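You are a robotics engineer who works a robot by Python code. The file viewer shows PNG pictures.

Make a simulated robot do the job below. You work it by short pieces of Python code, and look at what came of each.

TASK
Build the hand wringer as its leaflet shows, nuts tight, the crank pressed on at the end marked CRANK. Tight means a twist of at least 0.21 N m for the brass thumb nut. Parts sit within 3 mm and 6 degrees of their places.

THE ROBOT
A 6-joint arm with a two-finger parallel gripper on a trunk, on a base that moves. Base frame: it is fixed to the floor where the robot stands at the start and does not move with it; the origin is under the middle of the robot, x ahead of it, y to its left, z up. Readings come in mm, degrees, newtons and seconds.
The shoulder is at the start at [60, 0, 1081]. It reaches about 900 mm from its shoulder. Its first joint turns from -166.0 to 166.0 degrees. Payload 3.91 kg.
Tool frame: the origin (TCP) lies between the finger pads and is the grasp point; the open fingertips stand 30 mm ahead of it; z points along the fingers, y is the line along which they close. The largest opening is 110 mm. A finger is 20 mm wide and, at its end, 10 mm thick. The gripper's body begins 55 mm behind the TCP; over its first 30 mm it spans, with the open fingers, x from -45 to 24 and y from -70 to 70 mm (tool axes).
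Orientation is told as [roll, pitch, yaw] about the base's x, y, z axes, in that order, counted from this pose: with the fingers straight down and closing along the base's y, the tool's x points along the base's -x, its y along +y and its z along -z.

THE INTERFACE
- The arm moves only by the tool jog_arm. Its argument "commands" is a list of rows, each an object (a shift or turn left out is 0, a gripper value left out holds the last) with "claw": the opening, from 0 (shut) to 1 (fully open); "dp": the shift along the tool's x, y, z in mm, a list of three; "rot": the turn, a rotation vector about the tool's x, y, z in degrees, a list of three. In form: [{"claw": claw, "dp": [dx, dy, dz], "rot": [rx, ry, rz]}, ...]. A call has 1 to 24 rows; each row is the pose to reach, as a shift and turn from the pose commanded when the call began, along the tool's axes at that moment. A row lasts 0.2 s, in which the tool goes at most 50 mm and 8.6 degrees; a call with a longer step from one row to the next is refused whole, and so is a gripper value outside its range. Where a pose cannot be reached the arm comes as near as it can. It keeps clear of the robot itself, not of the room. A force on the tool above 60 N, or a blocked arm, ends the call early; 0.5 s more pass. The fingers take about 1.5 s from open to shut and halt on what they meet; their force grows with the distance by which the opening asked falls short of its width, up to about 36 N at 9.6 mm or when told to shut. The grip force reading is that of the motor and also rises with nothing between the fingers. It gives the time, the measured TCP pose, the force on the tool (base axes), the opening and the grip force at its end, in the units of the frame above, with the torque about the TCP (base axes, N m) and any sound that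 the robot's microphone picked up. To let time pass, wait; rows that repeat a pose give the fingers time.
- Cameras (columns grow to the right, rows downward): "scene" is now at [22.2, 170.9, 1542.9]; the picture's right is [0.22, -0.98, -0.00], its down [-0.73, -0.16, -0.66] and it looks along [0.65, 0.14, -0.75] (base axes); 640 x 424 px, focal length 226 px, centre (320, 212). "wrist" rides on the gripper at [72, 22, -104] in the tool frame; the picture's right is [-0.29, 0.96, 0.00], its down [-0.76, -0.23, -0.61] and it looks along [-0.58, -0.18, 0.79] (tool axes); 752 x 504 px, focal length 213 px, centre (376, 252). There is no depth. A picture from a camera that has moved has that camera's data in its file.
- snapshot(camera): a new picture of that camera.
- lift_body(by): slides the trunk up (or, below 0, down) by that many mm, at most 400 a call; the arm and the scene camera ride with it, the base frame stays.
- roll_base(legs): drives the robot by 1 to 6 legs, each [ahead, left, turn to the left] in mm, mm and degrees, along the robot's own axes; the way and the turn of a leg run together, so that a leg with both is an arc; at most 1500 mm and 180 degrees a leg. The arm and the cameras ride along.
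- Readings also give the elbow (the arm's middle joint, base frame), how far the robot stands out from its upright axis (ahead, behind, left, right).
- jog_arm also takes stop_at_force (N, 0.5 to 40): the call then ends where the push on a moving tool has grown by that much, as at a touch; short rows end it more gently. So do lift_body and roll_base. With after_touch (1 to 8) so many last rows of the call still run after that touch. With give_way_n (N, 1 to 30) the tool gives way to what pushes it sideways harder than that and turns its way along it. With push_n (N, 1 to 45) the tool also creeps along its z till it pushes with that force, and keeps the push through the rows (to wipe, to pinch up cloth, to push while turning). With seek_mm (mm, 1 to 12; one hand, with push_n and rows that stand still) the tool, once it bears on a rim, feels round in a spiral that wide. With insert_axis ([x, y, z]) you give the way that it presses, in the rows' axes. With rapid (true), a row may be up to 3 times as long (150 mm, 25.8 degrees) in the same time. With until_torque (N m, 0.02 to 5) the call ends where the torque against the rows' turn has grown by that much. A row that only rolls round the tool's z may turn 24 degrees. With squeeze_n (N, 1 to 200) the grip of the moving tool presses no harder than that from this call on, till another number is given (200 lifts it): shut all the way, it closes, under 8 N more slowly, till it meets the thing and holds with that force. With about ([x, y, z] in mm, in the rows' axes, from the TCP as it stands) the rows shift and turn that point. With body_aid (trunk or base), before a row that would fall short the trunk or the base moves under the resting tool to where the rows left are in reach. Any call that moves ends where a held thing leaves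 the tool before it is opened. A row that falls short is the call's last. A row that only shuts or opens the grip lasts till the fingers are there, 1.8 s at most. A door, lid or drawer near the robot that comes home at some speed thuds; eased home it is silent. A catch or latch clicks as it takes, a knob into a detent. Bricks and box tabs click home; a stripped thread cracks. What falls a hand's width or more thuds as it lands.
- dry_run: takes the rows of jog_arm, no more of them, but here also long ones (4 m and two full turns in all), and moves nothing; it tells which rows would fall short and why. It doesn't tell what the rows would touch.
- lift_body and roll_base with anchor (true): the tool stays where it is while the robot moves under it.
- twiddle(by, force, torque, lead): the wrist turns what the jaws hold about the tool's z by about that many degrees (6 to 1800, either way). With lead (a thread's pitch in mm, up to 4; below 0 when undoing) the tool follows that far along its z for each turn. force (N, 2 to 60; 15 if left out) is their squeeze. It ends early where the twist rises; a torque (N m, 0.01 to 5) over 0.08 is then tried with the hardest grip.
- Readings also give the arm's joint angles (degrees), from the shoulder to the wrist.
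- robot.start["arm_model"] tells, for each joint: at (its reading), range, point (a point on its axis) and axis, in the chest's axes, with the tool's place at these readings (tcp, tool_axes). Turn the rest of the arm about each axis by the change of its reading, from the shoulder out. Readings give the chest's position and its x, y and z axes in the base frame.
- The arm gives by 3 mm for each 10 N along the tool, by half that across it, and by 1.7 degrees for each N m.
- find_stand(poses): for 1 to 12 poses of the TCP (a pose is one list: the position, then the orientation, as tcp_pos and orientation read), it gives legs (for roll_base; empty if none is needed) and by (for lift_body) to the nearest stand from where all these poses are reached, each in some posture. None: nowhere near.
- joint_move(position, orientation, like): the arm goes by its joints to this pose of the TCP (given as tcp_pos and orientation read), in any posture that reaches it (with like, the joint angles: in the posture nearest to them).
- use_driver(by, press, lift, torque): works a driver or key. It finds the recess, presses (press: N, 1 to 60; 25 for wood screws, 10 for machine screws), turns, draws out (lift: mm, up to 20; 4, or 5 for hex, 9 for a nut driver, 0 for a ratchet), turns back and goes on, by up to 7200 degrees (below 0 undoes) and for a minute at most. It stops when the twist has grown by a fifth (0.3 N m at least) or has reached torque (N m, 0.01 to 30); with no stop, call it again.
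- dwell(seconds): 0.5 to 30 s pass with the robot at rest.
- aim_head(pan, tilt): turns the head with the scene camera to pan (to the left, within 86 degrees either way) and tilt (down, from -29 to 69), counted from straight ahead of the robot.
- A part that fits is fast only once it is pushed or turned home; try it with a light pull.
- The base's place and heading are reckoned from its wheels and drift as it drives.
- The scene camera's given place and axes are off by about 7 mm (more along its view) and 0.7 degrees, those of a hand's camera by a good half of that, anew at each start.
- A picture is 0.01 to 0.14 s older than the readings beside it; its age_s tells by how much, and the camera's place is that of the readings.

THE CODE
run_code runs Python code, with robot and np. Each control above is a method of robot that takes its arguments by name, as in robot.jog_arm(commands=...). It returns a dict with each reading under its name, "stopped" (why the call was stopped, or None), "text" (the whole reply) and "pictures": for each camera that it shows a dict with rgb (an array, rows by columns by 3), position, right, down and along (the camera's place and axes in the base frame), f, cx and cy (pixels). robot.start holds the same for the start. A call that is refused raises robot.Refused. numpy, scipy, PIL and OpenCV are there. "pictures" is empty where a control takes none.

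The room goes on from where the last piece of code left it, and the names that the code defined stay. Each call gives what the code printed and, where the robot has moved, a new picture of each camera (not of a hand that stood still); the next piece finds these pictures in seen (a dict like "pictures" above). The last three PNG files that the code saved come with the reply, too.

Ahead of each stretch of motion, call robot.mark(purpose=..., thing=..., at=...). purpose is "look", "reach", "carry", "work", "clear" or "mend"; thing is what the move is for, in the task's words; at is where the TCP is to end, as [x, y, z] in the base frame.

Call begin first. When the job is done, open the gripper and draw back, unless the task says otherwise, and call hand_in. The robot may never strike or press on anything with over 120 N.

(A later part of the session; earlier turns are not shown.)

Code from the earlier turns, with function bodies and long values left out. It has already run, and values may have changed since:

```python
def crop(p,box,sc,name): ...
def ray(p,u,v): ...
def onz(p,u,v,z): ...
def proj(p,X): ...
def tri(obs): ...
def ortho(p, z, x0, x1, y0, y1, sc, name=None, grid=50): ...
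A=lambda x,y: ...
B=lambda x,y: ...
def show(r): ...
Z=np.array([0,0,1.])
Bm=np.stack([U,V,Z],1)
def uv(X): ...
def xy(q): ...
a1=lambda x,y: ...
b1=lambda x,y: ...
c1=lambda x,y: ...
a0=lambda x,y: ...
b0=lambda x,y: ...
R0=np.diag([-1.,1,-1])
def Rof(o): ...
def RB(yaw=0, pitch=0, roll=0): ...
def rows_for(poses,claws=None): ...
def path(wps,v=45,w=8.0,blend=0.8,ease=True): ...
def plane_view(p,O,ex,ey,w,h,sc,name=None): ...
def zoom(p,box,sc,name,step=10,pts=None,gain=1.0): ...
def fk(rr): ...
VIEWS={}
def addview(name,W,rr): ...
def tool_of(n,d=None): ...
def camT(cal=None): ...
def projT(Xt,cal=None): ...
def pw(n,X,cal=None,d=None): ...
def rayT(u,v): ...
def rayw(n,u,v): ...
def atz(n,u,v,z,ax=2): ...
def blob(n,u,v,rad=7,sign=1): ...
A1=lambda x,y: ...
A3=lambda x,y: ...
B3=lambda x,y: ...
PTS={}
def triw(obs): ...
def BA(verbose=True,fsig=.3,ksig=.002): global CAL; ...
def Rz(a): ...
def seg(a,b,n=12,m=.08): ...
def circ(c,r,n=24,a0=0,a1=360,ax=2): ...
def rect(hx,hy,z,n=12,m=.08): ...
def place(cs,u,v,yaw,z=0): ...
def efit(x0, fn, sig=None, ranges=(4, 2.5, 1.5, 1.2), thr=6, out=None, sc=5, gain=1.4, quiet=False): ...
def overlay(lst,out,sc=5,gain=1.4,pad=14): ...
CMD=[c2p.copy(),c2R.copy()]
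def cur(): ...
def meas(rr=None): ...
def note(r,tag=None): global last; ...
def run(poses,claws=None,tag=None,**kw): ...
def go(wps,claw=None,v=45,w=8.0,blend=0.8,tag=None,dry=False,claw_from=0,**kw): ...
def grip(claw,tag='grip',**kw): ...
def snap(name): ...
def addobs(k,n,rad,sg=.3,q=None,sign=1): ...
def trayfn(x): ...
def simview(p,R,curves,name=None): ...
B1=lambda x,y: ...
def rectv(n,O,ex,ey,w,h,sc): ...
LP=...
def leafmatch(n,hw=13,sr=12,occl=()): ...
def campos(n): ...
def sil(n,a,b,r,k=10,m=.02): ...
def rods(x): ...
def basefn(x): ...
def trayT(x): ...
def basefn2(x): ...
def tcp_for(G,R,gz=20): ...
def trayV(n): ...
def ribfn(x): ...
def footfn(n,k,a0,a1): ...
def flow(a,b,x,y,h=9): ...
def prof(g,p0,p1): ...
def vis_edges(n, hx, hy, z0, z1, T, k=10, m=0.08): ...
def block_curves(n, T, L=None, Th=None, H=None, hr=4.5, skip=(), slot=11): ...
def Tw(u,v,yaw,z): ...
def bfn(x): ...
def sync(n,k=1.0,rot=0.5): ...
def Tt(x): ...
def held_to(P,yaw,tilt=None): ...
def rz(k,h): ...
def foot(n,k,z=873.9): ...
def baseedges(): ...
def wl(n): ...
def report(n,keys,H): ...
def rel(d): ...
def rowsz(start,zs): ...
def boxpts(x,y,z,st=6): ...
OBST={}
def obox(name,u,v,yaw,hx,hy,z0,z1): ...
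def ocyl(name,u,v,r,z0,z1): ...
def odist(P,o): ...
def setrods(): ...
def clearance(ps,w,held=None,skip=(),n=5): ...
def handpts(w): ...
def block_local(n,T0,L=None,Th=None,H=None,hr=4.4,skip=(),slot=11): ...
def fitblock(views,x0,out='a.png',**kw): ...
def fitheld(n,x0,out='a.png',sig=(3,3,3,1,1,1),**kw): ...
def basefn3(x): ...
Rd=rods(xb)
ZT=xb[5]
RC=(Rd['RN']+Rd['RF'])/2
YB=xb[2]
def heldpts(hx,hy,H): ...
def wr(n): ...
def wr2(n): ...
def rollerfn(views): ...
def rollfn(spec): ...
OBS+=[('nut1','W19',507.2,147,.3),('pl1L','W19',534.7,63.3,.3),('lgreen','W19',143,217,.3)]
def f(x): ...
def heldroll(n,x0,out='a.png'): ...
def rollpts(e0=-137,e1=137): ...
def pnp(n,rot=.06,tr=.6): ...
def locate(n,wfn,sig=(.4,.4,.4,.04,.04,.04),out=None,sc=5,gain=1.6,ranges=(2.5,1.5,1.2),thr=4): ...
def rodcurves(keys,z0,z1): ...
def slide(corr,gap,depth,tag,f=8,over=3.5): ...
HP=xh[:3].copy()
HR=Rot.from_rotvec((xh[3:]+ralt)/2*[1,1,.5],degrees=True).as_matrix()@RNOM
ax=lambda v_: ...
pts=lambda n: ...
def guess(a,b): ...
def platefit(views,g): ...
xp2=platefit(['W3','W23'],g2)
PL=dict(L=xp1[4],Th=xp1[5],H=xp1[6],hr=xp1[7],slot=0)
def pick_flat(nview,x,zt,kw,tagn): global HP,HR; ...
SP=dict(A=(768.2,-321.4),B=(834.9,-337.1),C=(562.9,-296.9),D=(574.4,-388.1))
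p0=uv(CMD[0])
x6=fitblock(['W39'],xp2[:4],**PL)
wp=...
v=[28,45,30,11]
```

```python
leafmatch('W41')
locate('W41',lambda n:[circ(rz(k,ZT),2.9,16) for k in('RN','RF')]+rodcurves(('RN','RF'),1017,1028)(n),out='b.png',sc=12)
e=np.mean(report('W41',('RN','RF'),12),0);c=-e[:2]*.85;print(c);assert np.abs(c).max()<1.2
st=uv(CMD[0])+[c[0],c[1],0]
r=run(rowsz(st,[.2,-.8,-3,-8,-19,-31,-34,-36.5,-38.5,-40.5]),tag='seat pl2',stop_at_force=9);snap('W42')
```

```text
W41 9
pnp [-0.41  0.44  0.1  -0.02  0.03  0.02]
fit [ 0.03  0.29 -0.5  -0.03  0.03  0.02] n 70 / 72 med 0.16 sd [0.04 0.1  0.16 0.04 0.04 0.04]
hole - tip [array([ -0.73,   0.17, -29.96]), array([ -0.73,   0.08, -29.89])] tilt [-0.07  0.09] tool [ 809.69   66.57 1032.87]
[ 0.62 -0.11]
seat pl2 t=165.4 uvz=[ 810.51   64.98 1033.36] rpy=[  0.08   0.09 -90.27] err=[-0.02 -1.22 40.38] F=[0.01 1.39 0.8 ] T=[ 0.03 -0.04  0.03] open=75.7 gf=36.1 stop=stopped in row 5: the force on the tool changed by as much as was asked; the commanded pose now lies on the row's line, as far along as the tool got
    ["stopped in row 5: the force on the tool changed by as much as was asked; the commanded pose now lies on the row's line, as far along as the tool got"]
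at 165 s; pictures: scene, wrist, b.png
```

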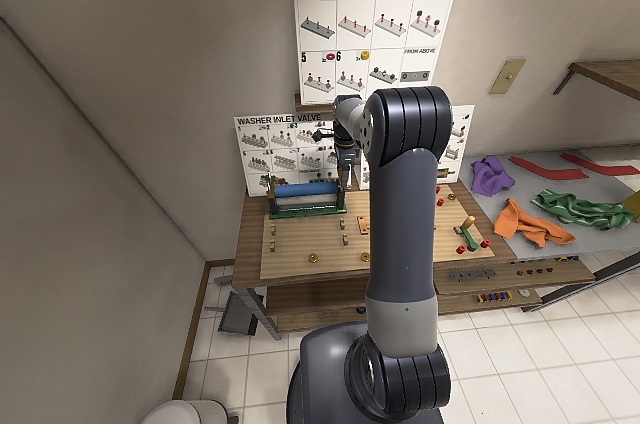

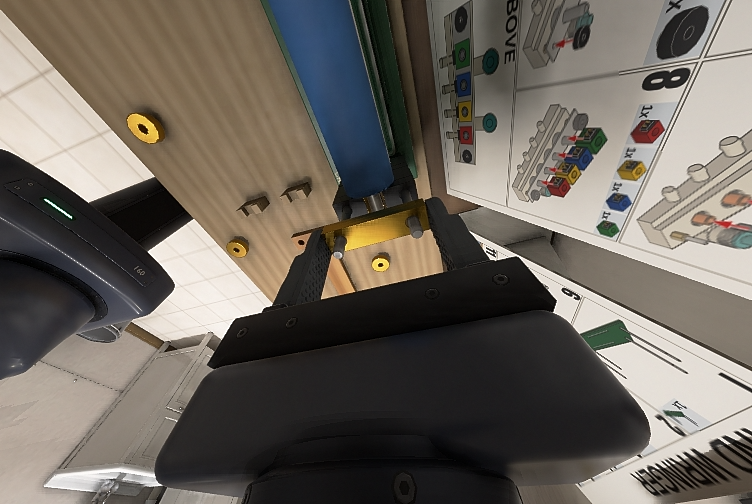

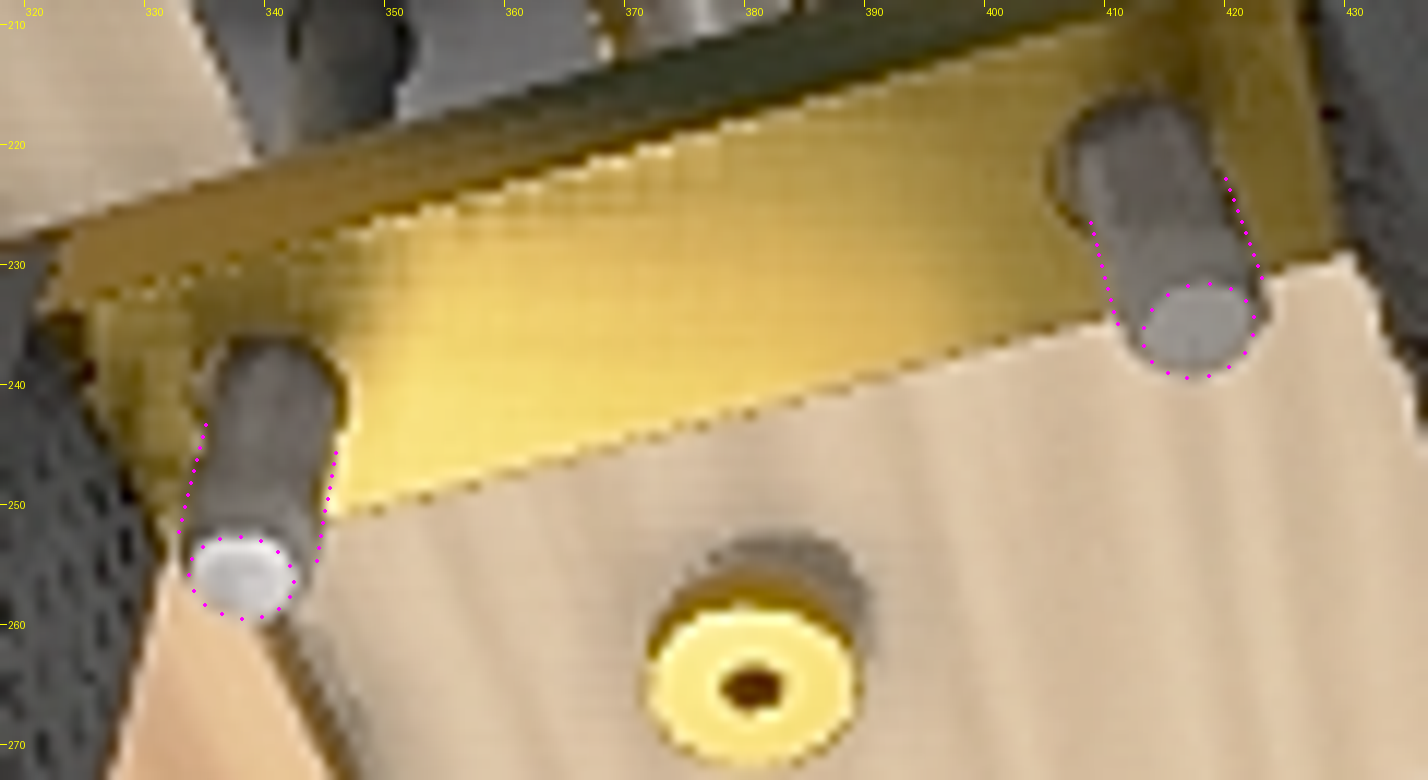

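```python
leafmatch('W42')
locate('W42',lambda n:[circ(rz(k,ZT),2.9,16) for k in('RN','RF')]+rodcurves(('RN','RF'),1017,1028)(n),out='b.png',sc=12)
e=np.mean(report('W42',('RN','RF'),12),0)
xh=fitheld('W42',[*HP,0,0,0],sig=(3,3,3,.4,.4,.6),**PL)
```

```text
W42 9
pnp [-0.92  0.85  0.18 -0.02  0.05  0.04]
fit [-0.51  0.79 -0.2  -0.02  0.05  0.04] n 71 / 72 med 0.16 sd [0.04 0.1  0.17 0.04 0.04 0.04]
hole - tip [array([ -0.71,  -0.53, -29.95]), array([ -0.71,  -0.6 , -29.84])] tilt [-0.11  0.09] tool [ 809.69   65.88 1032.9 ]
fit [ 0.52  0.06 20.76 -0.19  0.42 -0.16] n 94 / 102 med 0.18 sd [0.11 0.06 0.21 0.36 0.43 0.22]
at 165 s; pictures: b.png, a.png
```

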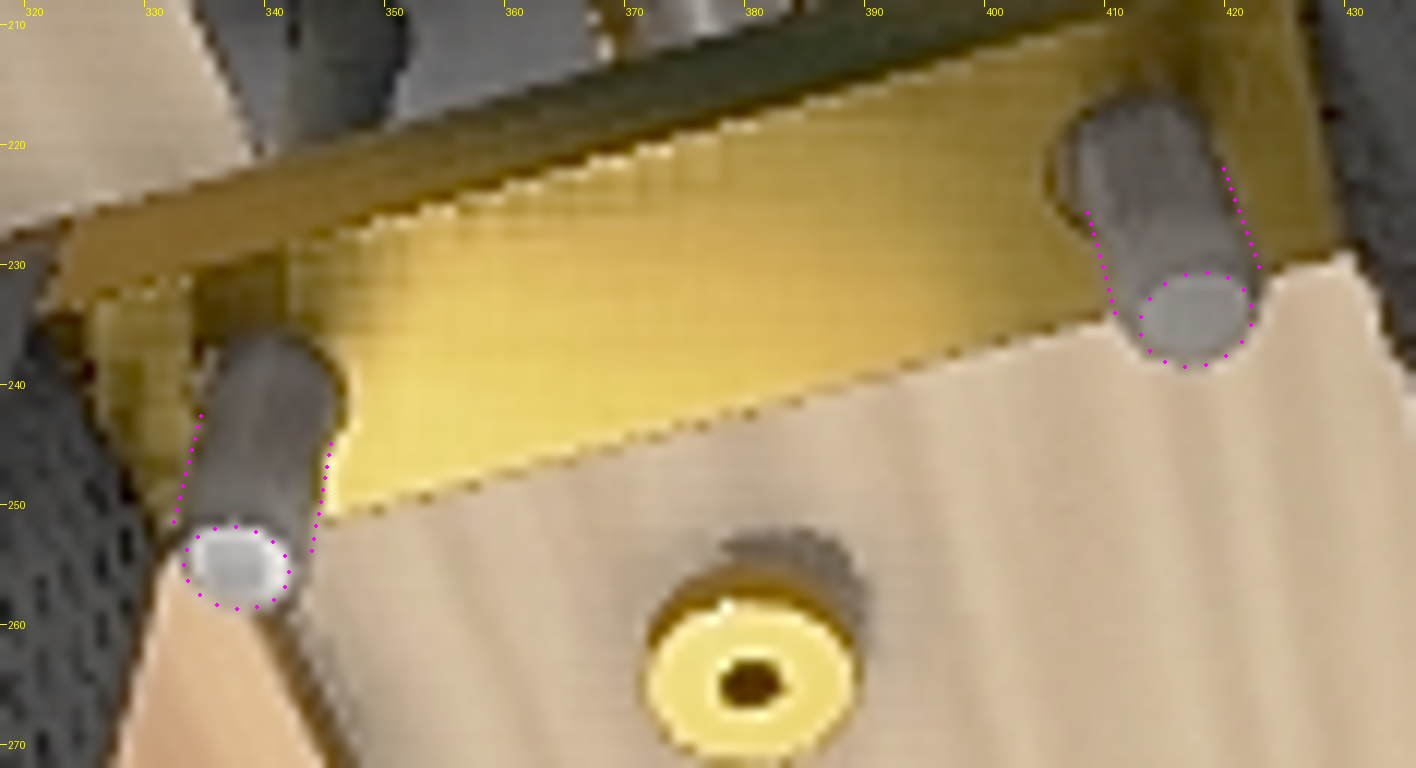

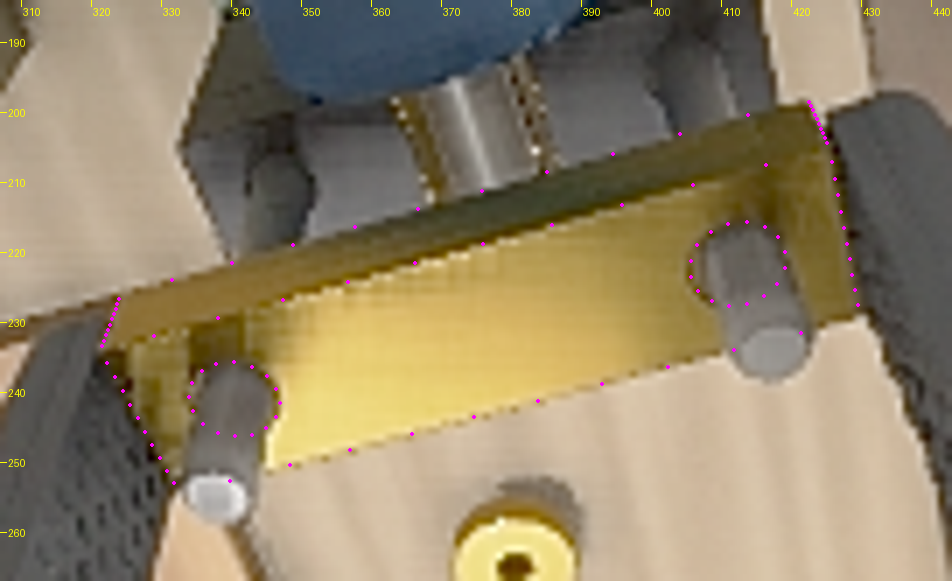

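```python
st=uv(CMD[0])+[.75,.6,0]
r=run(rowsz(st,[1.2,.8,-.8,-3,-8,-19,-31,-34,-36.5,-38.5,-40.5]),tag='seat pl2',stop_at_force=9);snap('W43')
```

```text
seat pl2 t=168.4 uvz=[811.9   66.18 996.14] rpy=[ -0.01   0.09 -90.28] err=[0.65 0.6  3.28] F=[-1.2 -0.6  6.8] T=[-0.02  0.12  0.04] open=75.7 gf=35.7 stop=None
at 168 s; pictures: scene, wrist
```

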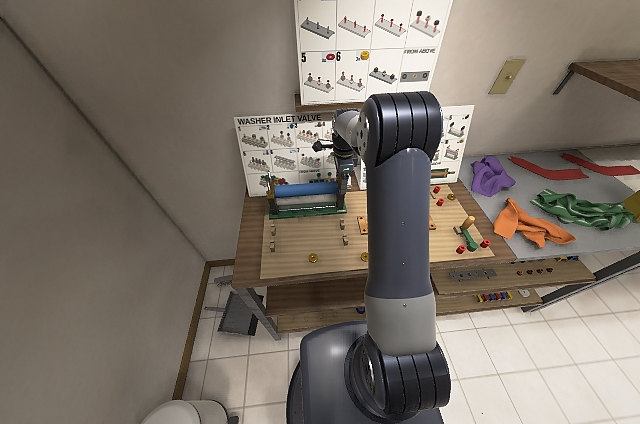

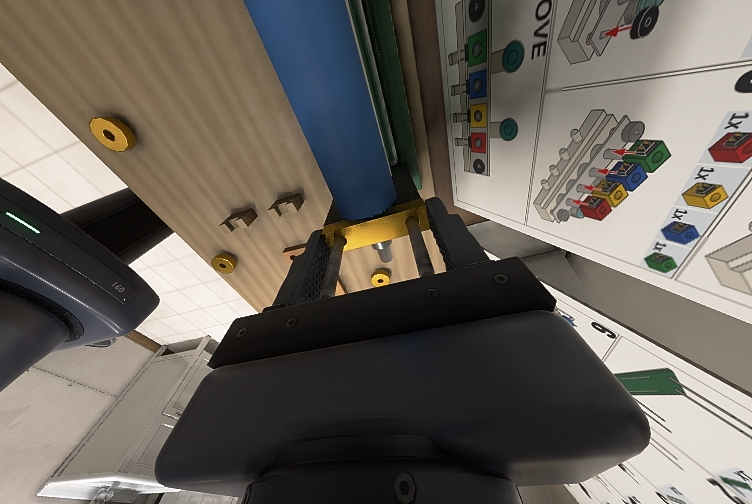

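```python
def cyl_local(n,T0,r=9.9,H=23.7,hr=4.5,a_bot=70,side=True,top=((0,360),)):
    c=campos(n);O=T0(np.zeros((1,3)))[0];Ax=T0(np.eye(3))-O;cl=Ax@(c-O);a=np.degrees(np.arctan2(cl[1],cl[0]))
    cs=[circ((0,0,0),hr,16)] if hr else []
    for a0,a1 in top: cs.append(circ((0,0,0),r,max(4,int((a1-a0)/15)),a+a0,a+a1))
    if np.hypot(*cl[:2])>2*r and a_bot:
        cs.append(circ((0,0,-H),r,10,a-a_bot,a+a_bot))
        if side:
            h=np.degrees(np.arccos(r/np.hypot(*cl[:2])))
            for s_ in(1,-1): e=r*np.array([np.cos(np.radians(a+s_*h)),np.sin(np.radians(a+s_*h)),0]);cs.append(seg(e,e-[0,0,H],6,.15))
    return cs
def fitcyl(views,x0,out='a.png',zs=.5,sc=9,**kw):
    loc={m:cyl_local(m,Tw(x0[0],x0[1],0,x0[2]),**kw) for m in views}
    return efit(x0,lambda x:[(m,[c+x for c in loc[m]]) for m in views],sig=[4,4,zs],out=out,sc=sc,gain=1.5)
def dimsfn(x): return [(m,[c+x[:3] for c in cyl_local(m,Tw(768,-321,0,885),r=x[3],H=x[4],hr=x[5])]) for m in['W23','W24','W27','W39']]
xs=efit([768.2,-321.4,885.5,10,24,4.5],dimsfn,out='a.png',sc=7)
for k,views in dict(B=['W23','W27','W39'],C=['W1','W35'],D=['W1']).items(): print(k,fitcyl(views,[*SP[k],xs[2]],out=None,zs=.2))
print('handle top',triw([('W1',*A1(272,748)),('W27',343,90),('W35',146.5,426)]),'hub',triw([('W1',*A1(226,516)),('W35',128.5,368)]))
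for k,q in SP.items():
    R_=RB(-90);print(k,robot.dry_run(commands=rows_for([(xy([*q,935]),R_),(xy([*q,899]),R_)]))['text'])
for q in [(789.6,-378,900)]: print(robot.dry_run(commands=rows_for([(xy(q),RB(-90))]))['text'])
for k in Rd: print(k,robot.dry_run(commands=rows_for([(xy(rz(k,1095)),RB(-90)),(xy(rz(k,1015)),RB(-90))]))['text'])
```

```text
fit [ 768.48 -320.7   885.39    9.88   23.75    4.39] n 248 / 248 med 0.09 sd [0.03 0.06 0.05 0.03 0.1  0.04]
fit [ 835.46 -336.71  885.54] n 182 / 186 med 0.17 sd [0.06 0.08 0.08]
B [ 835.46 -336.71  885.54]
fit [ 561.75 -296.24  885.13] n 121 / 124 med 0.15 sd [0.08 0.14 0.09]
C [ 561.75 -296.24  885.13]
fit [ 574.03 -387.61  885.38] n 61 / 62 med 0.1 sd [0.11 0.17 0.2 ]
D [ 574.03 -387.61  885.38]
handle top [ 635.51 -339.45  939.36] hub [ 567.55 -338.41  883.66]
A every row is in reach
B every row is in reach
C every row is in reach
D every row is in reach
every row is in reach
RN every row is in reach
RF every row is in reach
LN every row is in reach
LF every row is in reach
at 168 s; pictures: scene, wrist, a.png
```

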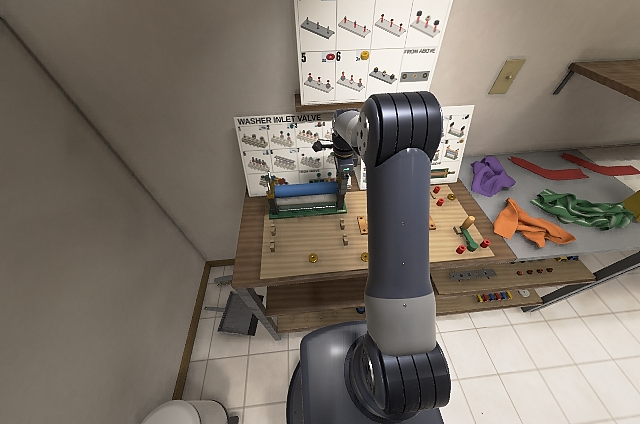

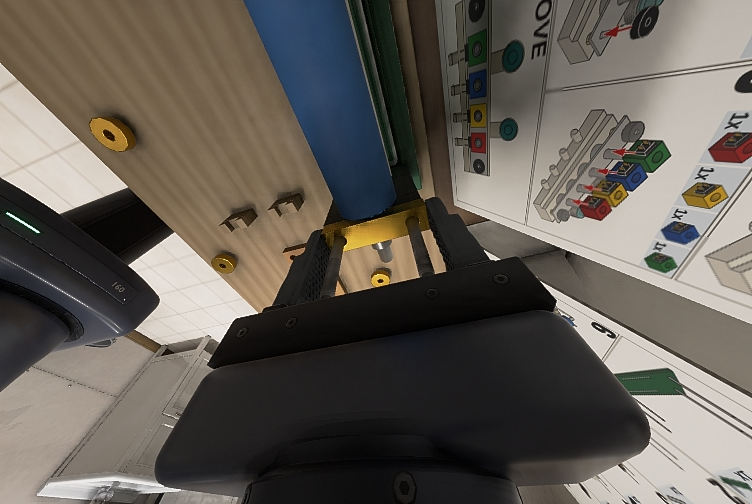

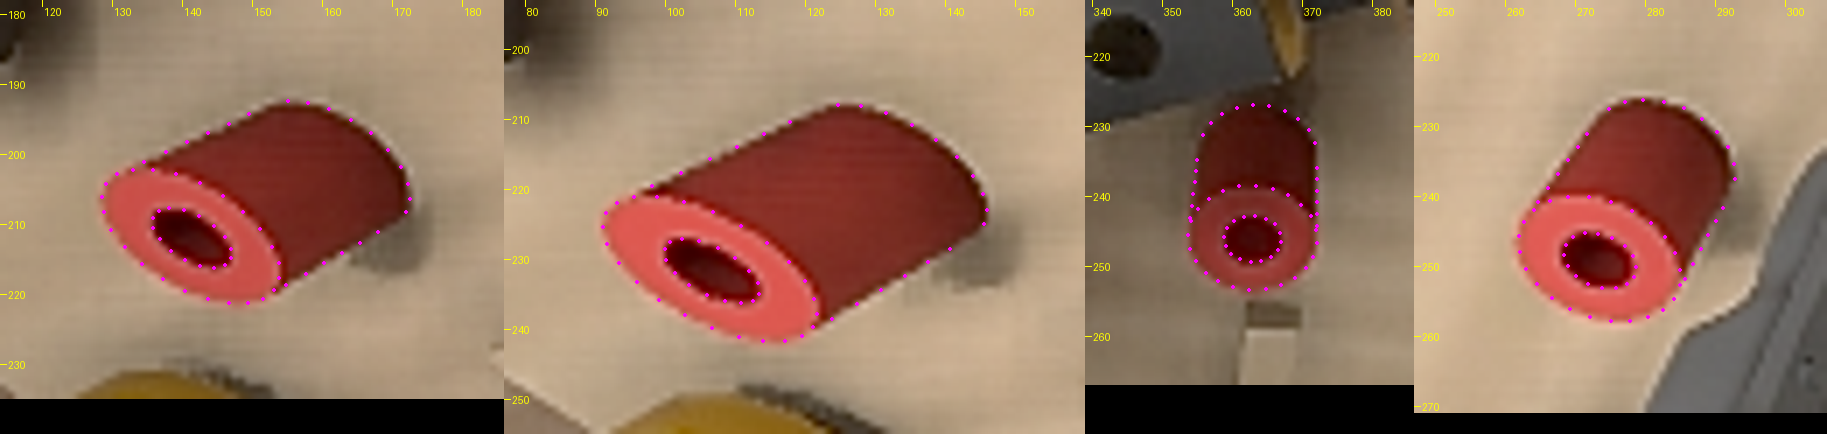

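```python
SP=dict(A=(768.5,-320.7),B=(835.5,-336.7),C=(561.8,-296.3),D=(574,-387.6))
obox('upR',810.5,67.2,0,38,10,870,976.5);ocyl('crankh',635.5,-339.5,12,860,941);ocyl('hub',567.5,-338.4,14,860,884)
CYL=dict(r=9.88,H=23.75,hr=4.4)
def leave_and_reach(thing_from,thing_to,open1,open2,q,Rg,zpre,zgr,tag,zup=1078,vias=(),skip=('mat',),unload=0):
    p0=uv(CMD[0])+[0,0,unload];R_=CMD[1].copy()
    tgt=lambda z:np.array([q[0],q[1],zgr])+(z-zgr)*Z
    wp=[([p0[0],p0[1],zup-8],R_)]+list(vias)+[(tgt(zpre+55),Rg),(tgt(zpre),Rg)]
    v=[30]+[48]*len(vias)+[45,28]
    ps=path(wp,v)
    assert clearance(ps,open1,skip=skip,n=4)>2.5;assert clearance(ps[5:],open2,skip=tuple(skip)+('upR','upL','rodRN','rodRF','rodLN','rodLF','blue','sRN','sRF','sLN','sLF'),n=3)>2.5;assert go(wp,v=v,dry=True)
    robot.mark(purpose='clear',thing=thing_from,at=list(xy([p0[0],p0[1],zup])))
    r=run([(xy(p0),R_)],[open1/110],'open') if unload else grip(open1/110,'open')
    if unload and abs(r['opening']-open1)>3: r=grip(open1/110,'open')
    robot.mark(purpose='reach',thing=thing_to,at=list(xy(tgt(zgr))))
    r=go(wp,v=v,claw=open2/110,claw_from=5,tag=tag);n=snap(tag);leafmatch(n);VIEWS[n]['d']=pnp(n);return n
Rs=RB(-90)
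robot.mark(purpose='clear',thing='second brass cap',at=list(xy([811,66,1078])))
n=leave_and_reach('second brass cap','first red sleeve',89,40,SP['A'],Rs,938,899,'preA',vias=[([800,-10,1080],Rs)])
xa=fitcyl([n],[*SP['A'],885.4],**CYL)
```

```text
clear [('upR', (5.7, 0.0)), ('rodRN', (12.7, 0.0)), ('rodRF', (13.2, 0.14)), ('blue', (22.3, 0.0))]
clear [('pin', (10.8, 0.0)), ('spA', (24.0, 0.98)), ('spB', (34.8, 0.98))]
15 every row is in reach
open t=169.4 uvz=[811.99  66.32 996.46] rpy=[ -0.02   0.04 -90.28] err=[0.74 0.74 3.6 ] F=[-0.69  0.7  -0.9 ] T=[-0.02  0.03 -0.04] open=88.9 gf=0.2 stop=None
    ['mean force: [0.07, -0.32, -0.11]']
preA t=173.5 uvz=[ 769.34 -319.06  938.32] rpy=[ -0.1   -0.12 -89.84] err=[0.84 1.64 0.32] F=[-0.69  0.16  0.1 ] T=[-0.03 -0.02 -0.01] open=39.6 gf=0.0 stop=None
preA 1
fit [ 772.78 -319.98  885.9 ] n 61 / 62 med 0.07 sd [0.09 0.26 0.54]
at 174 s; pictures: scene, wrist, a.png
```

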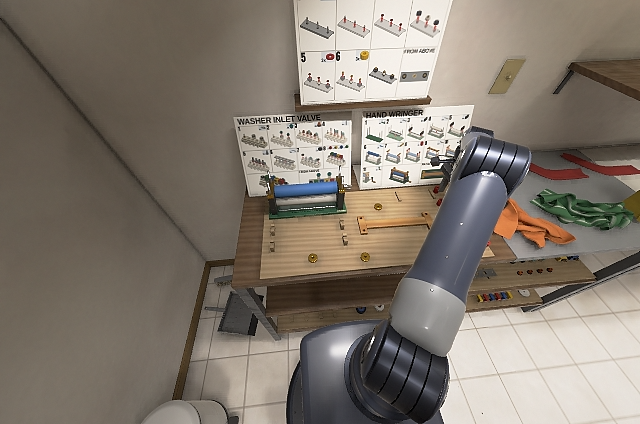

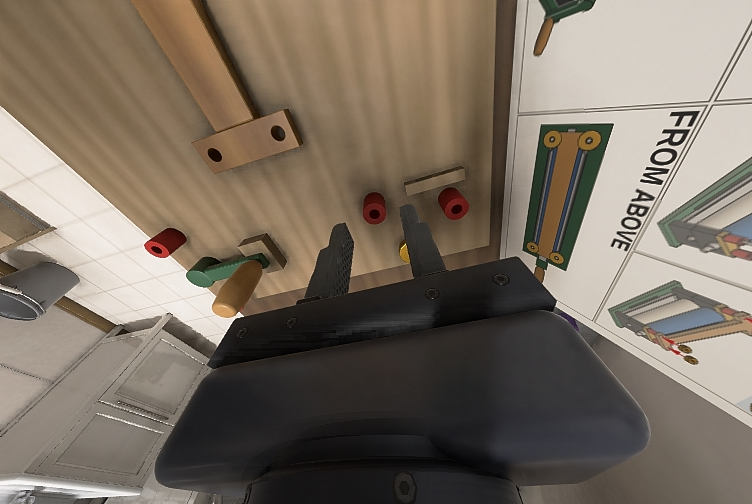

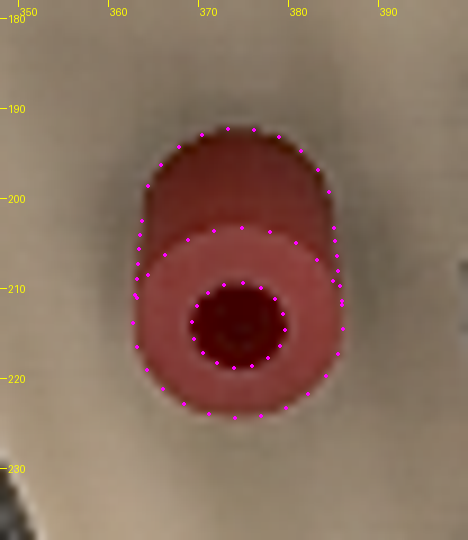

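```python
print(VIEWS['preA']['d'],[ (o[0],pw('preA',PTS[o[0]])-o[2:4]) for o in OBS if o[1]=='preA'])
OBS[:]=[o for o in OBS if o[1]!='preA'];VIEWS['preA']['d']=np.zeros(6)
addobs('barRN','preA',11);addobs('barRF','preA',11)
VIEWS['preA']['d']=pnp('preA');print(VIEWS['preA']['d'])
for k in 'BCA': xa=fitcyl(['preA'],[*SP[k],885.4],**CYL);print(k,xa[:2]-SP[k])
```

```text
[ 5.13  1.45  0.4   0.01 -0.02  0.02] [('L28', array([ 0.11, -0.1 ]))]
barRN preA [214.8 155.1] [-0.7  0.6]
barRF preA [278.  133.4] [-0.8  0.7]
[ 0.61  0.21 -0.22 -0.   -0.01 -0.01]
fit [ 835.28 -337.13  885.56] n 61 / 62 med 0.06 sd [0.11 0.23 0.4 ]
B [-0.22 -0.43]
fit [ 561.68 -296.04  885.29] n 61 / 62 med 0.08 sd [0.52 0.13 0.38]
C [-0.12  0.26]
fit [ 768.26 -321.11  885.53] n 61 / 62 med 0.07 sd [0.08 0.2  0.41]
A [-0.24 -0.41]
at 174 s; pictures: a.png
```

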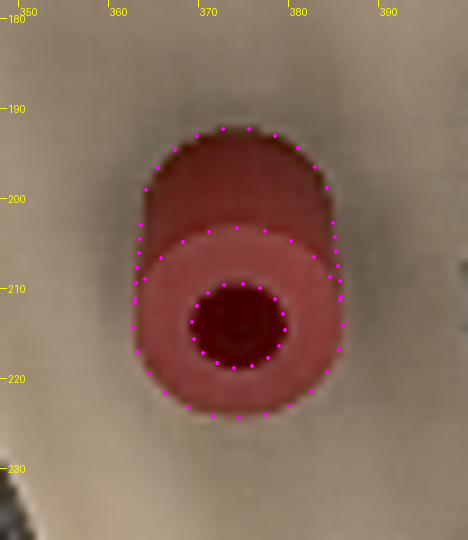

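```python
inBA={o[0] for o in OBS if o[1] in ('W1','W2','W3','W4','W5','W6','W7','W8','W9','W10','W12','W14','W15','W16','W17','W18')}
cnt={k:len({o[1] for o in OBS if o[0]==k and o[1] in ('W1','W2','W3','W4','W6','W7','W10','W12','W14','W16','W18')}) for k in inBA}
BAD={i for i in range(len(LP)) if cnt.get('L%d'%i,0)<2};print(BAD)
_lm=leafmatch
def leafmatch(n): _lm(n,occl=BAD)
RNOM=R0.copy()@Rz(0)
RNOM=(Bm.T@RB(0)).T
def heldcyl(n,x0,out='a.png',**kw):
    T0=lambda c:c@HR.T+x0
    loc=cyl_local(n+'@T',T0,**kw)
    return efit(x0,lambda x:[(n+'@T',[c@HR.T+x for c in loc])],sig=[3,.5,.6],out=out,sc=9,gain=1.5)
def pick_cyl(nview,x,zt,Rg,kw,tagn,w,sq=None,yawb=-90):
    global HP,HR
    sync(nview,.65,.6)
    zoff=zt-x[2];P=np.array(x[:3])-zoff*uv(Rg[:,2])
    r=go([(P,Rg)],v=18,blend=.6,tag='in '+tagn)
    r=grip(0) if sq is None else grip(0,squeeze_n=sq)
    n=snap(tagn+'g');leafmatch(n);VIEWS[n]['d']=pnp(n)
    p,R=tool_of(n);alt=(np.array(x[:3])-p)@R;HR=R.T@Rz(yawb)
    HP=heldcyl(n,np.array([alt[0],0,alt[2]]),**kw);print('alt',alt)
    assert abs(r['opening']-w)<2 and np.abs(HP-alt)[[0,2]].max()<2
    sync(n,.6,.3)
HK=dict(CYL,side=False,a_bot=50,top=((-60,60),(120,240)))
def cylpts(r,H): return np.vstack([circ((0,0,z),r,16) for z in np.linspace(-H,0,6)])@HR.T+HP
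def carry_to(k,H,gap,thing,zend,w,r_=10,yaw=-90,vias=(),lift=55):
    p0=uv(CMD[0]);top=rz(k,ZT+H+gap)
    wp=[(p0+[0,0,lift],CMD[1].copy())]+[held_to(q,yaw) for q in vias]+[held_to(top+[0,0,16],yaw),held_to(top,yaw)]
    v=[28]+[48]*len(vias)+[42,11]
    assert clearance(path(wp,v),w,cylpts(r_,H),skip=('mat',))>2.5;assert go(wp,v=v,dry=True)
    robot.mark(purpose='carry',thing=thing,at=list(xy(held_to(rz(k,zend),yaw)[0])))
    r=go(wp,v=v,tag='hover '+k);n=snap('hov%d'%len(VIEWS));leafmatch(n);return n
def rep1(n,k,H):
    p,R=tool_of(n);e=p+R@(HP+HR@[0,0,-H])-rz(k,ZT);print('hole - tip',e,'tilt',np.degrees((R@HR[:,2])[:2]));return e
pick_cyl('preA',xa,899,Rs,HK,'A',20);del OBST['spA']
n=carry_to('RF',24,7,'first red sleeve',1000,20,vias=[[825,-50,1075]])
other=dict(RF='RN',RN='RF',LF='LN',LN='LF')
def hovcurves(k,z0,z1,zo): return lambda n:sil(n,rz(k,z0),rz(k,z1),3.93,10)+sil(n,rz(other[k],zo),rz(other[k],1027),3.93,10)+[circ(rz(other[k],ZT),2.9,14)]
locate(n,hovcurves('RF',980,1010,985),out='b.png',sc=9);heldcyl(n,HP,**HK);e=rep1(n,'RF',24)
```

```text
{2, 28}
in A t=174.8 uvz=[ 768.18 -320.79  899.7 ] rpy=[ -0.06  -0.1  -89.89] err=[-0.08  0.32  0.7 ] F=[-0.22 -0.02 -0.2 ] T=[0.01 0.04 0.01] open=39.6 gf=0.1 stop=None
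grip t=175.5 uvz=[ 768.2  -319.05  899.43] rpy=[ -0.1   -0.07 -89.89] err=[-0.06  2.07  0.43] F=[-0.07 -0.19 -0.5 ] T=[ 0.01 -0.    0.03] open=18.5 gf=36.2 stop=None
    ['mean force: [0.16, -0.21, 0.18]']
Ag 1
fit [-1.24  0.15 13.31] n 40 / 42 med 0.06 sd [0.24 0.1  0.4 ]
alt [-1.43  0.18 13.44]
clear [('rodRF', (9.6, 0.98)), ('strip2', (12.2, 0.0)), ('nut3', (30.8, 0.0)), ('rodRN', (33.3, 0.98)), ('spB', (33.5, 0.0))]
15 every row is in reach
hover RF t=179.5 uvz=[ 838.35   66.28 1075.68] rpy=[ -0.17  -0.11 -89.9 ] err=[ 0.94 -2.13  0.89] F=[0.52 0.23 0.1 ] T=[-0.03 -0.01  0.  ] open=18.5 gf=35.5 stop=None
hov48 11
pnp [ 0.27  0.76  0.15 -0.03  0.02  0.02]
fit [ 0.69  0.84  0.22 -0.02  0.01  0.02] n 52 / 54 med 0.17 sd [0.12 0.15 0.27 0.04 0.04 0.04]
fit [-1.27  0.15 13.39] n 39 / 42 med 0.08 sd [0.23 0.09 0.39]
hole - tip [ 0.88 -1.73  7.8 ] tilt [0.08 0.04]
at 180 s; pictures: scene, wrist, b.png, a.png
```

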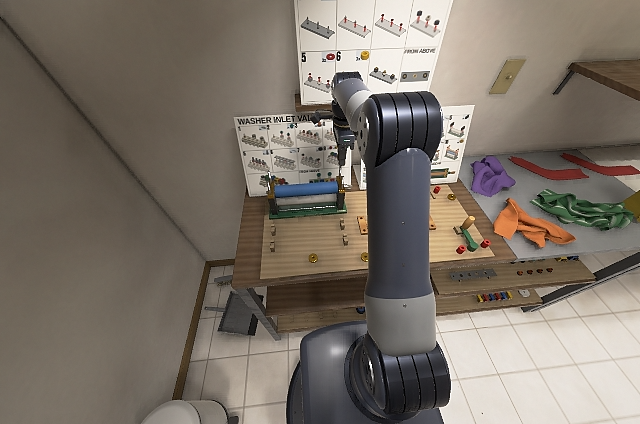

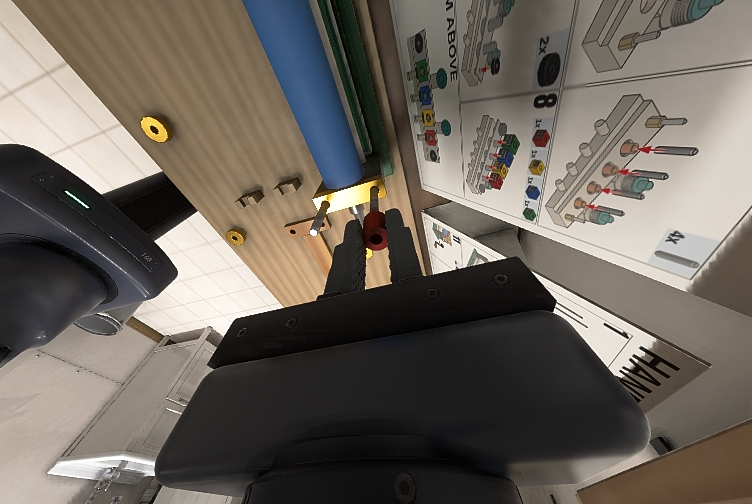

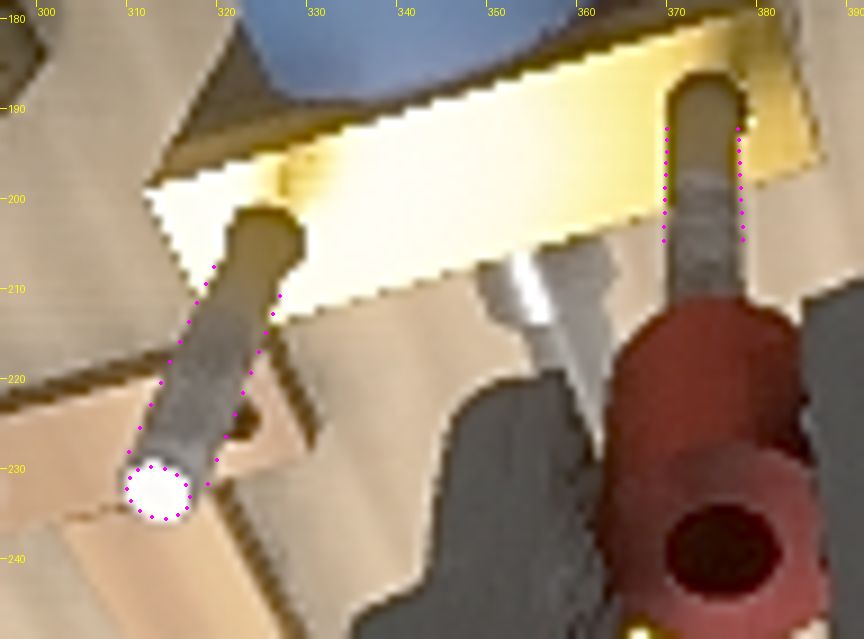

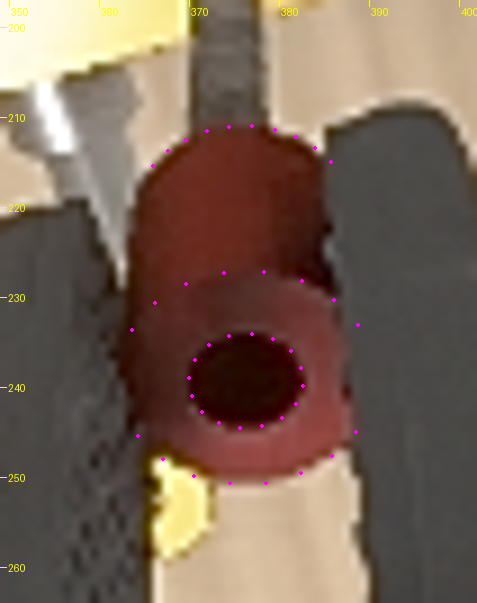

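```python
def enter(e,g=(.65,.8),eng=27.3,tag='enter'):
    st=uv(CMD[0])+[-e[0]*g[0],-e[1]*g[1],0];gap=e[2]
    zs=[-gap*.25,-gap*.7,-gap,-gap-2,-gap-5,-gap-14,-gap-eng+4,-gap-eng+1,-gap-eng]
    return run(rowsz(st,zs),tag=tag,stop_at_force=7)
def tipcheck(k,H):
    n=snap('tip%d'%len(VIEWS));leafmatch(n)
    locate(n,lambda n:[circ(rz(k,ZT),2.9,16),circ(rz(other[k],ZT),2.9,14)]+sil(n,rz(other[k],1002),rz(other[k],1027),3.93,10),out='b.png',sc=11,ranges=(2,1.5,1.2))
    return rep1(n,k,H)
r=enter(e);e=tipcheck('RF',24)
```

```text
enter t=181.9 uvz=[ 836.48   68.13 1041.43] rpy=[ -0.12  -0.11 -89.85] err=[-0.36 -1.65  1.73] F=[0.2  0.24 0.4 ] T=[ 0.03 -0.09 -0.01] open=18.5 gf=36.1 stop=None
tip49 11
pnp [-0.36  0.62 -0.13 -0.04  0.03  0.02]
fit [-0.09  0.53 -0.34 -0.03  0.03  0.02] n 49 / 50 med 0.08 sd [0.11 0.14 0.22 0.04 0.04 0.04]
hole - tip [ -0.75   0.15 -27.06] tilt [0.07 0.01]
at 182 s; pictures: scene, wrist, b.png
```

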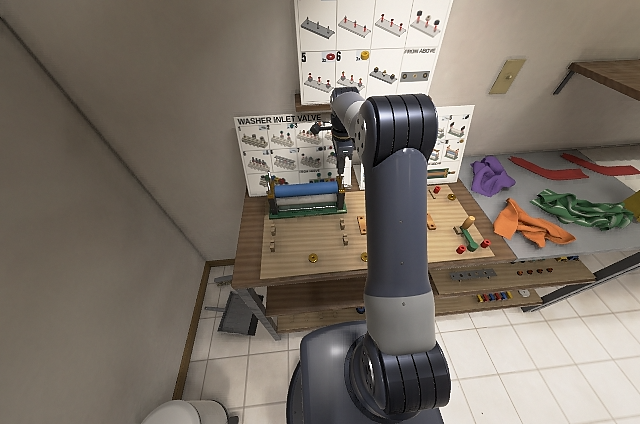

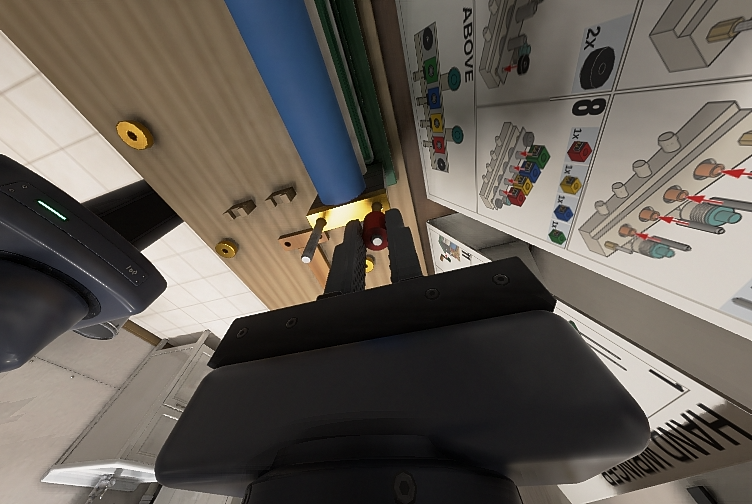

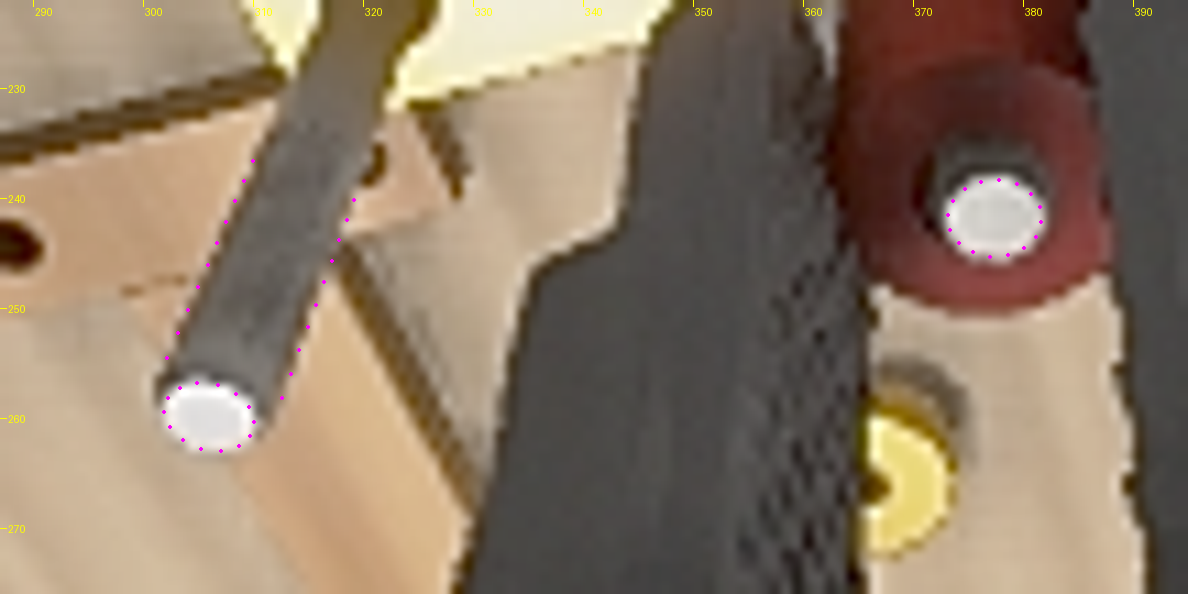

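```python
def seat(e,zb,g=.9,tag='seat',f=8):
    st=uv(CMD[0])+[-e[0]*g,-e[1]*g,0];tot=ZT+e[2]-zb
    zs=[-.3,-1.5,-3.5,-6,-tot*.5,-tot+5,-tot+2,-tot-.5,-tot-2.5,-tot-4.5]
    z0=uv(meas()[0])[2];r=run(rowsz(st,zs),tag=tag,stop_at_force=f);w=z0-uv(meas()[0])[2];print('went',round(w,1),'of',round(tot,1));return abs(w-tot)<2.5
ok=seat(e,976.3)
```

```text
seat t=184.9 uvz=[ 836.77   67.18 1014.32] rpy=[ -0.12  -0.11 -89.85] err=[-0.74 -2.47  6.25] F=[0.63 1.04 0.2 ] T=[ 0.02 -0.02  0.  ] open=18.5 gf=36.0 stop=stopped in row 10: the force on the tool changed by as much as was asked; the commanded pose now lies on the row's line, as far along as the tool got
    ["stopped in row 10: the force on the tool changed by as much as was asked; the commanded pose now lies on the row's line, as far along as the tool got"]
went 27.1 of 27.1
at 185 s; pictures: scene, wrist
```

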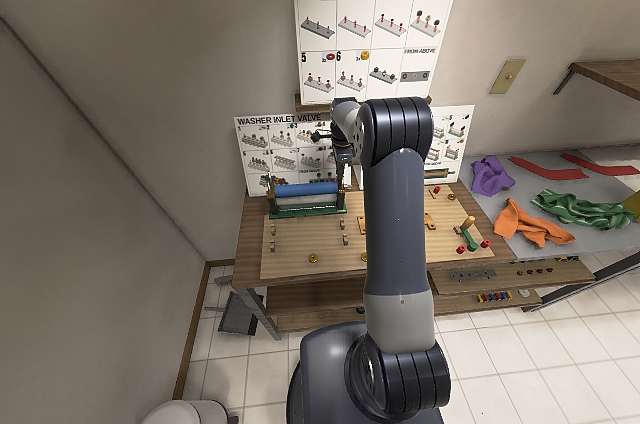

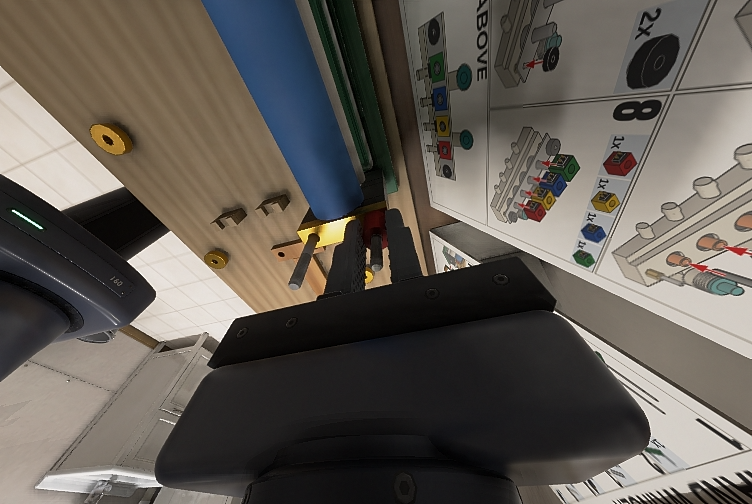

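```python
ocyl('sRF',*Rd['RF'][:2],10,976,1000.5)
RsB=RB(-90,-8)
n=leave_and_reach('first red sleeve','second red sleeve',32,40,(SP['B'][0],SP['B'][1]+2),RsB,938,899,'preB',vias=[([832,-15,1078],Rs)],skip=('mat',))
xa=fitcyl([n],[*SP['B'],885.4],**CYL);print(VIEWS[n]['d']);assert np.abs(xa[:2]-SP['B']).max()<2
pick_cyl(n,xa,899,RsB,HK,'B',19.5);del OBST['spB']
n=carry_to('RN',24,7,'second red sleeve',1000,20,vias=[[790,-50,1075]])
locate(n,hovcurves('RN',980,1010,1003),out='b.png',sc=9);heldcyl(n,HP,**HK);e=rep1(n,'RN',24)
```

```text
clear [('sRF', (5.2, 0.0)), ('rodRF', (10.7, 0.1)), ('blue', (13.7, 0.0)), ('rodRN', (15.2, 0.02))]
clear [('pin', (21.0, 0.0)), ('spB', (23.6, 0.98)), ('nut3', (37.4, 0.98))]
15 every row is in reach
open t=185.4 uvz=[ 836.96   68.31 1014.34] rpy=[ -0.17  -0.11 -89.9 ] err=[0.19 1.13 0.02] F=[-0.16 -1.23  0.1 ] T=[-0.04  0.01  0.02] open=31.4 gf=0.0 stop=None
    ['mean force: [-0.08, -0.08, 0.15]']
preB t=189.4 uvz=[ 836.07 -332.16  938.48] rpy=[ -0.17  -7.74 -89.76] err=[0.57 2.54 0.48] F=[ 1.12 -0.44 -0.2 ] T=[0.02 0.02 0.  ] open=40.4 gf=0.1 stop=None
preB 0
fit [ 835.43 -337.79  885.62] n 61 / 62 med 0.08 sd [0.08 0.26 0.41]
[0. 0. 0. 0. 0. 0.]
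in B t=190.5 uvz=[ 835.39 -335.36  898.19] rpy=[ -0.21  -7.69 -89.75] err=[-0.04  0.56 -0.68] F=[ 0.52  0.23 -0.4 ] T=[ 0.01 -0.01  0.  ] open=40.4 gf=0.0 stop=None
grip t=191.3 uvz=[ 836.49 -334.88  898.11] rpy=[  0.1   -8.08 -90.17] err=[ 1.06  1.05 -0.76] F=[ 1.39 -0.01  1.  ] T=[-0.01 -0.01  0.  ] open=18.7 gf=36.4 stop=None
    ['mean force: [0.08, 0.29, 0.66]']
Bg 0
fit [ 0.48  0.13 11.65] n 36 / 42 med 0.13 sd [0.32 0.12 0.51]
alt [-0.8  -0.66 12.08]
clear [('strip2', (4.8, 0.0)), ('rodRN', (9.6, 0.98)), ('nut3', (21.8, 0.0)), ('leaflet', (28.5, 0.0)), ('rodRF', (32.7, 0.98))]
15 every row is in reach
hover RN t=195.3 uvz=[ 782.83   67.45 1072.83] rpy=[  0.09  -8.11 -90.19] err=[-0.57 -1.03 -0.25] F=[0.03 0.63 0.9 ] T=[0.03 0.01 0.  ] open=18.7 gf=35.8 stop=None
hov52 9
pnp [ 0.46  0.34  0.18 -0.08  0.03  0.06]
fit [ 0.73  0.42  0.1  -0.08  0.02  0.06] n 51 / 54 med 0.11 sd [0.07 0.15 0.22 0.04 0.04 0.04]
fit [ 0.27  0.13 11.97] n 41 / 42 med 0.07 sd [0.24 0.09 0.4 ]
hole - tip [-0.02 -0.27  6.82] tilt [-0.02  0.08]
at 195 s; pictures: scene, wrist, b.png, a.png
```

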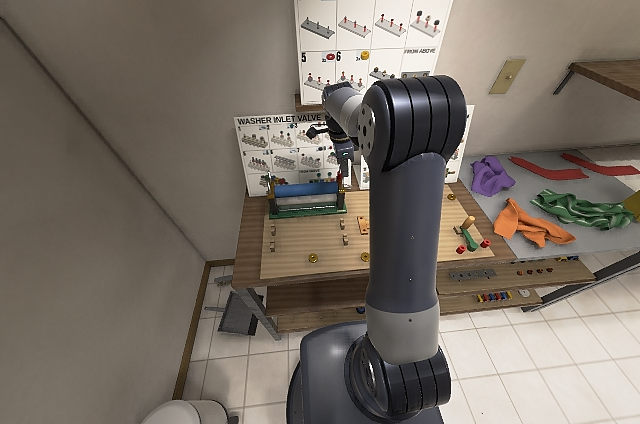

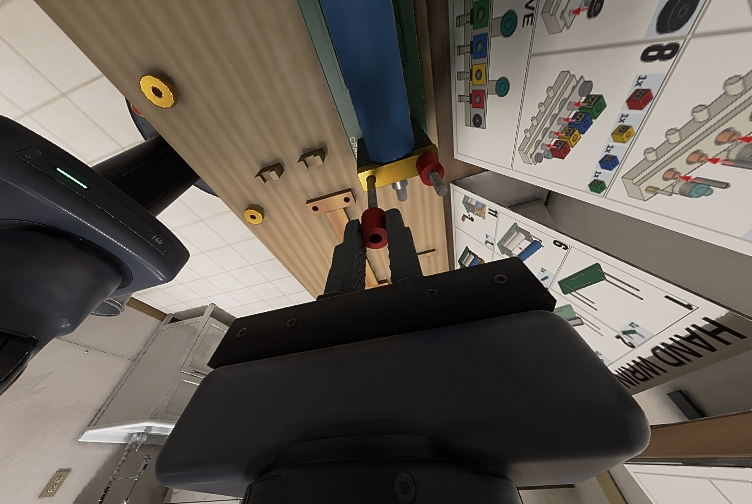

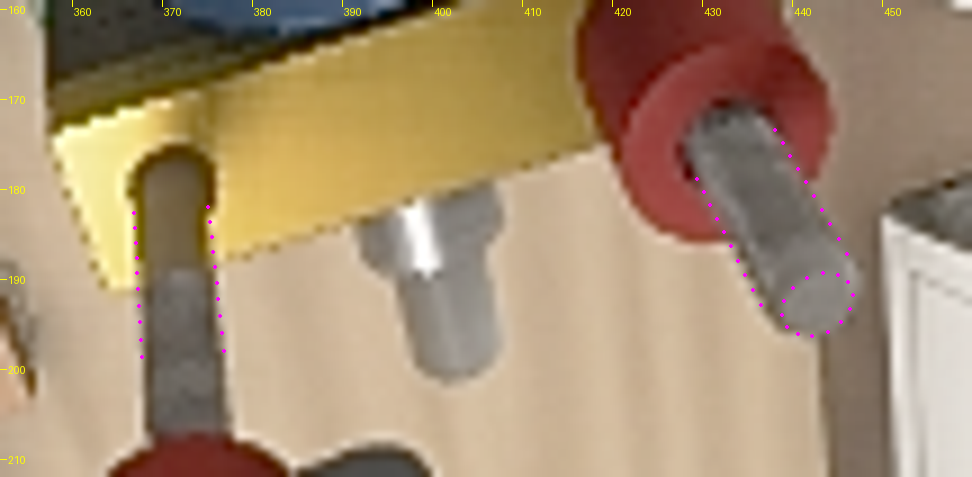

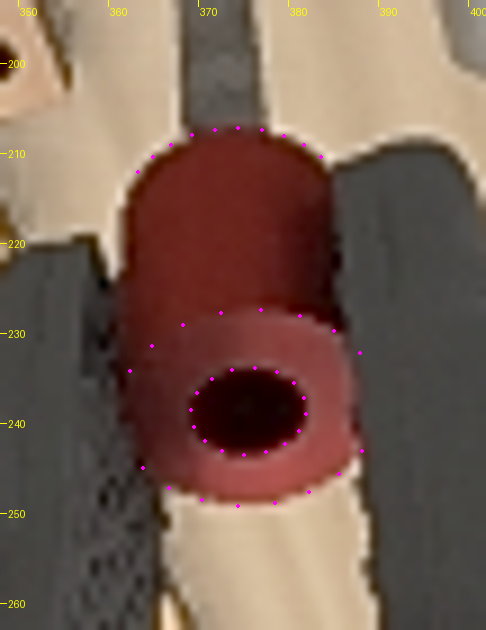

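```python
r=enter(e+[-.6,0,0]);assert not r['stopped']
e=tipcheck('RN',24);assert np.abs(e[:2]).max()<1.1
ok=seat(e,976.3)
```

```text
enter t=197.9 uvz=[ 783.83   68.01 1039.24] rpy=[  0.12  -8.11 -90.23] err=[ 0.02 -0.68  0.28] F=[ 0.2   1.32 -0.1 ] T=[-0.02  0.05 -0.03] open=18.7 gf=35.6 stop=None
tip53 8
pnp [ 0.35  0.54 -0.17 -0.03  0.03  0.03]
fit [ 0.51  0.48 -0.37 -0.03  0.03  0.03] n 45 / 50 med 0.16 sd [0.06 0.17 0.19 0.04 0.04 0.04]
hole - tip [  0.91   0.2  -27.29] tilt [-0.    0.02]
seat t=199.4 uvz=[ 783.92   67.68 1036.89] rpy=[  0.07  -8.11 -90.2 ] err=[ 0.94 -0.83 29.32] F=[0.47 1.75 1.2 ] T=[ 0.01  0.02 -0.01] open=18.7 gf=35.5 stop=stopped in row 5: the force on the tool changed by as much as was asked; the commanded pose now lies on the row's line, as far along as the tool got
    ["stopped in row 5: the force on the tool changed by as much as was asked; the commanded pose now lies on the row's line, as far along as the tool got"]
went 2.3 of 26.9
at 199 s; pictures: scene, wrist, b.png
```

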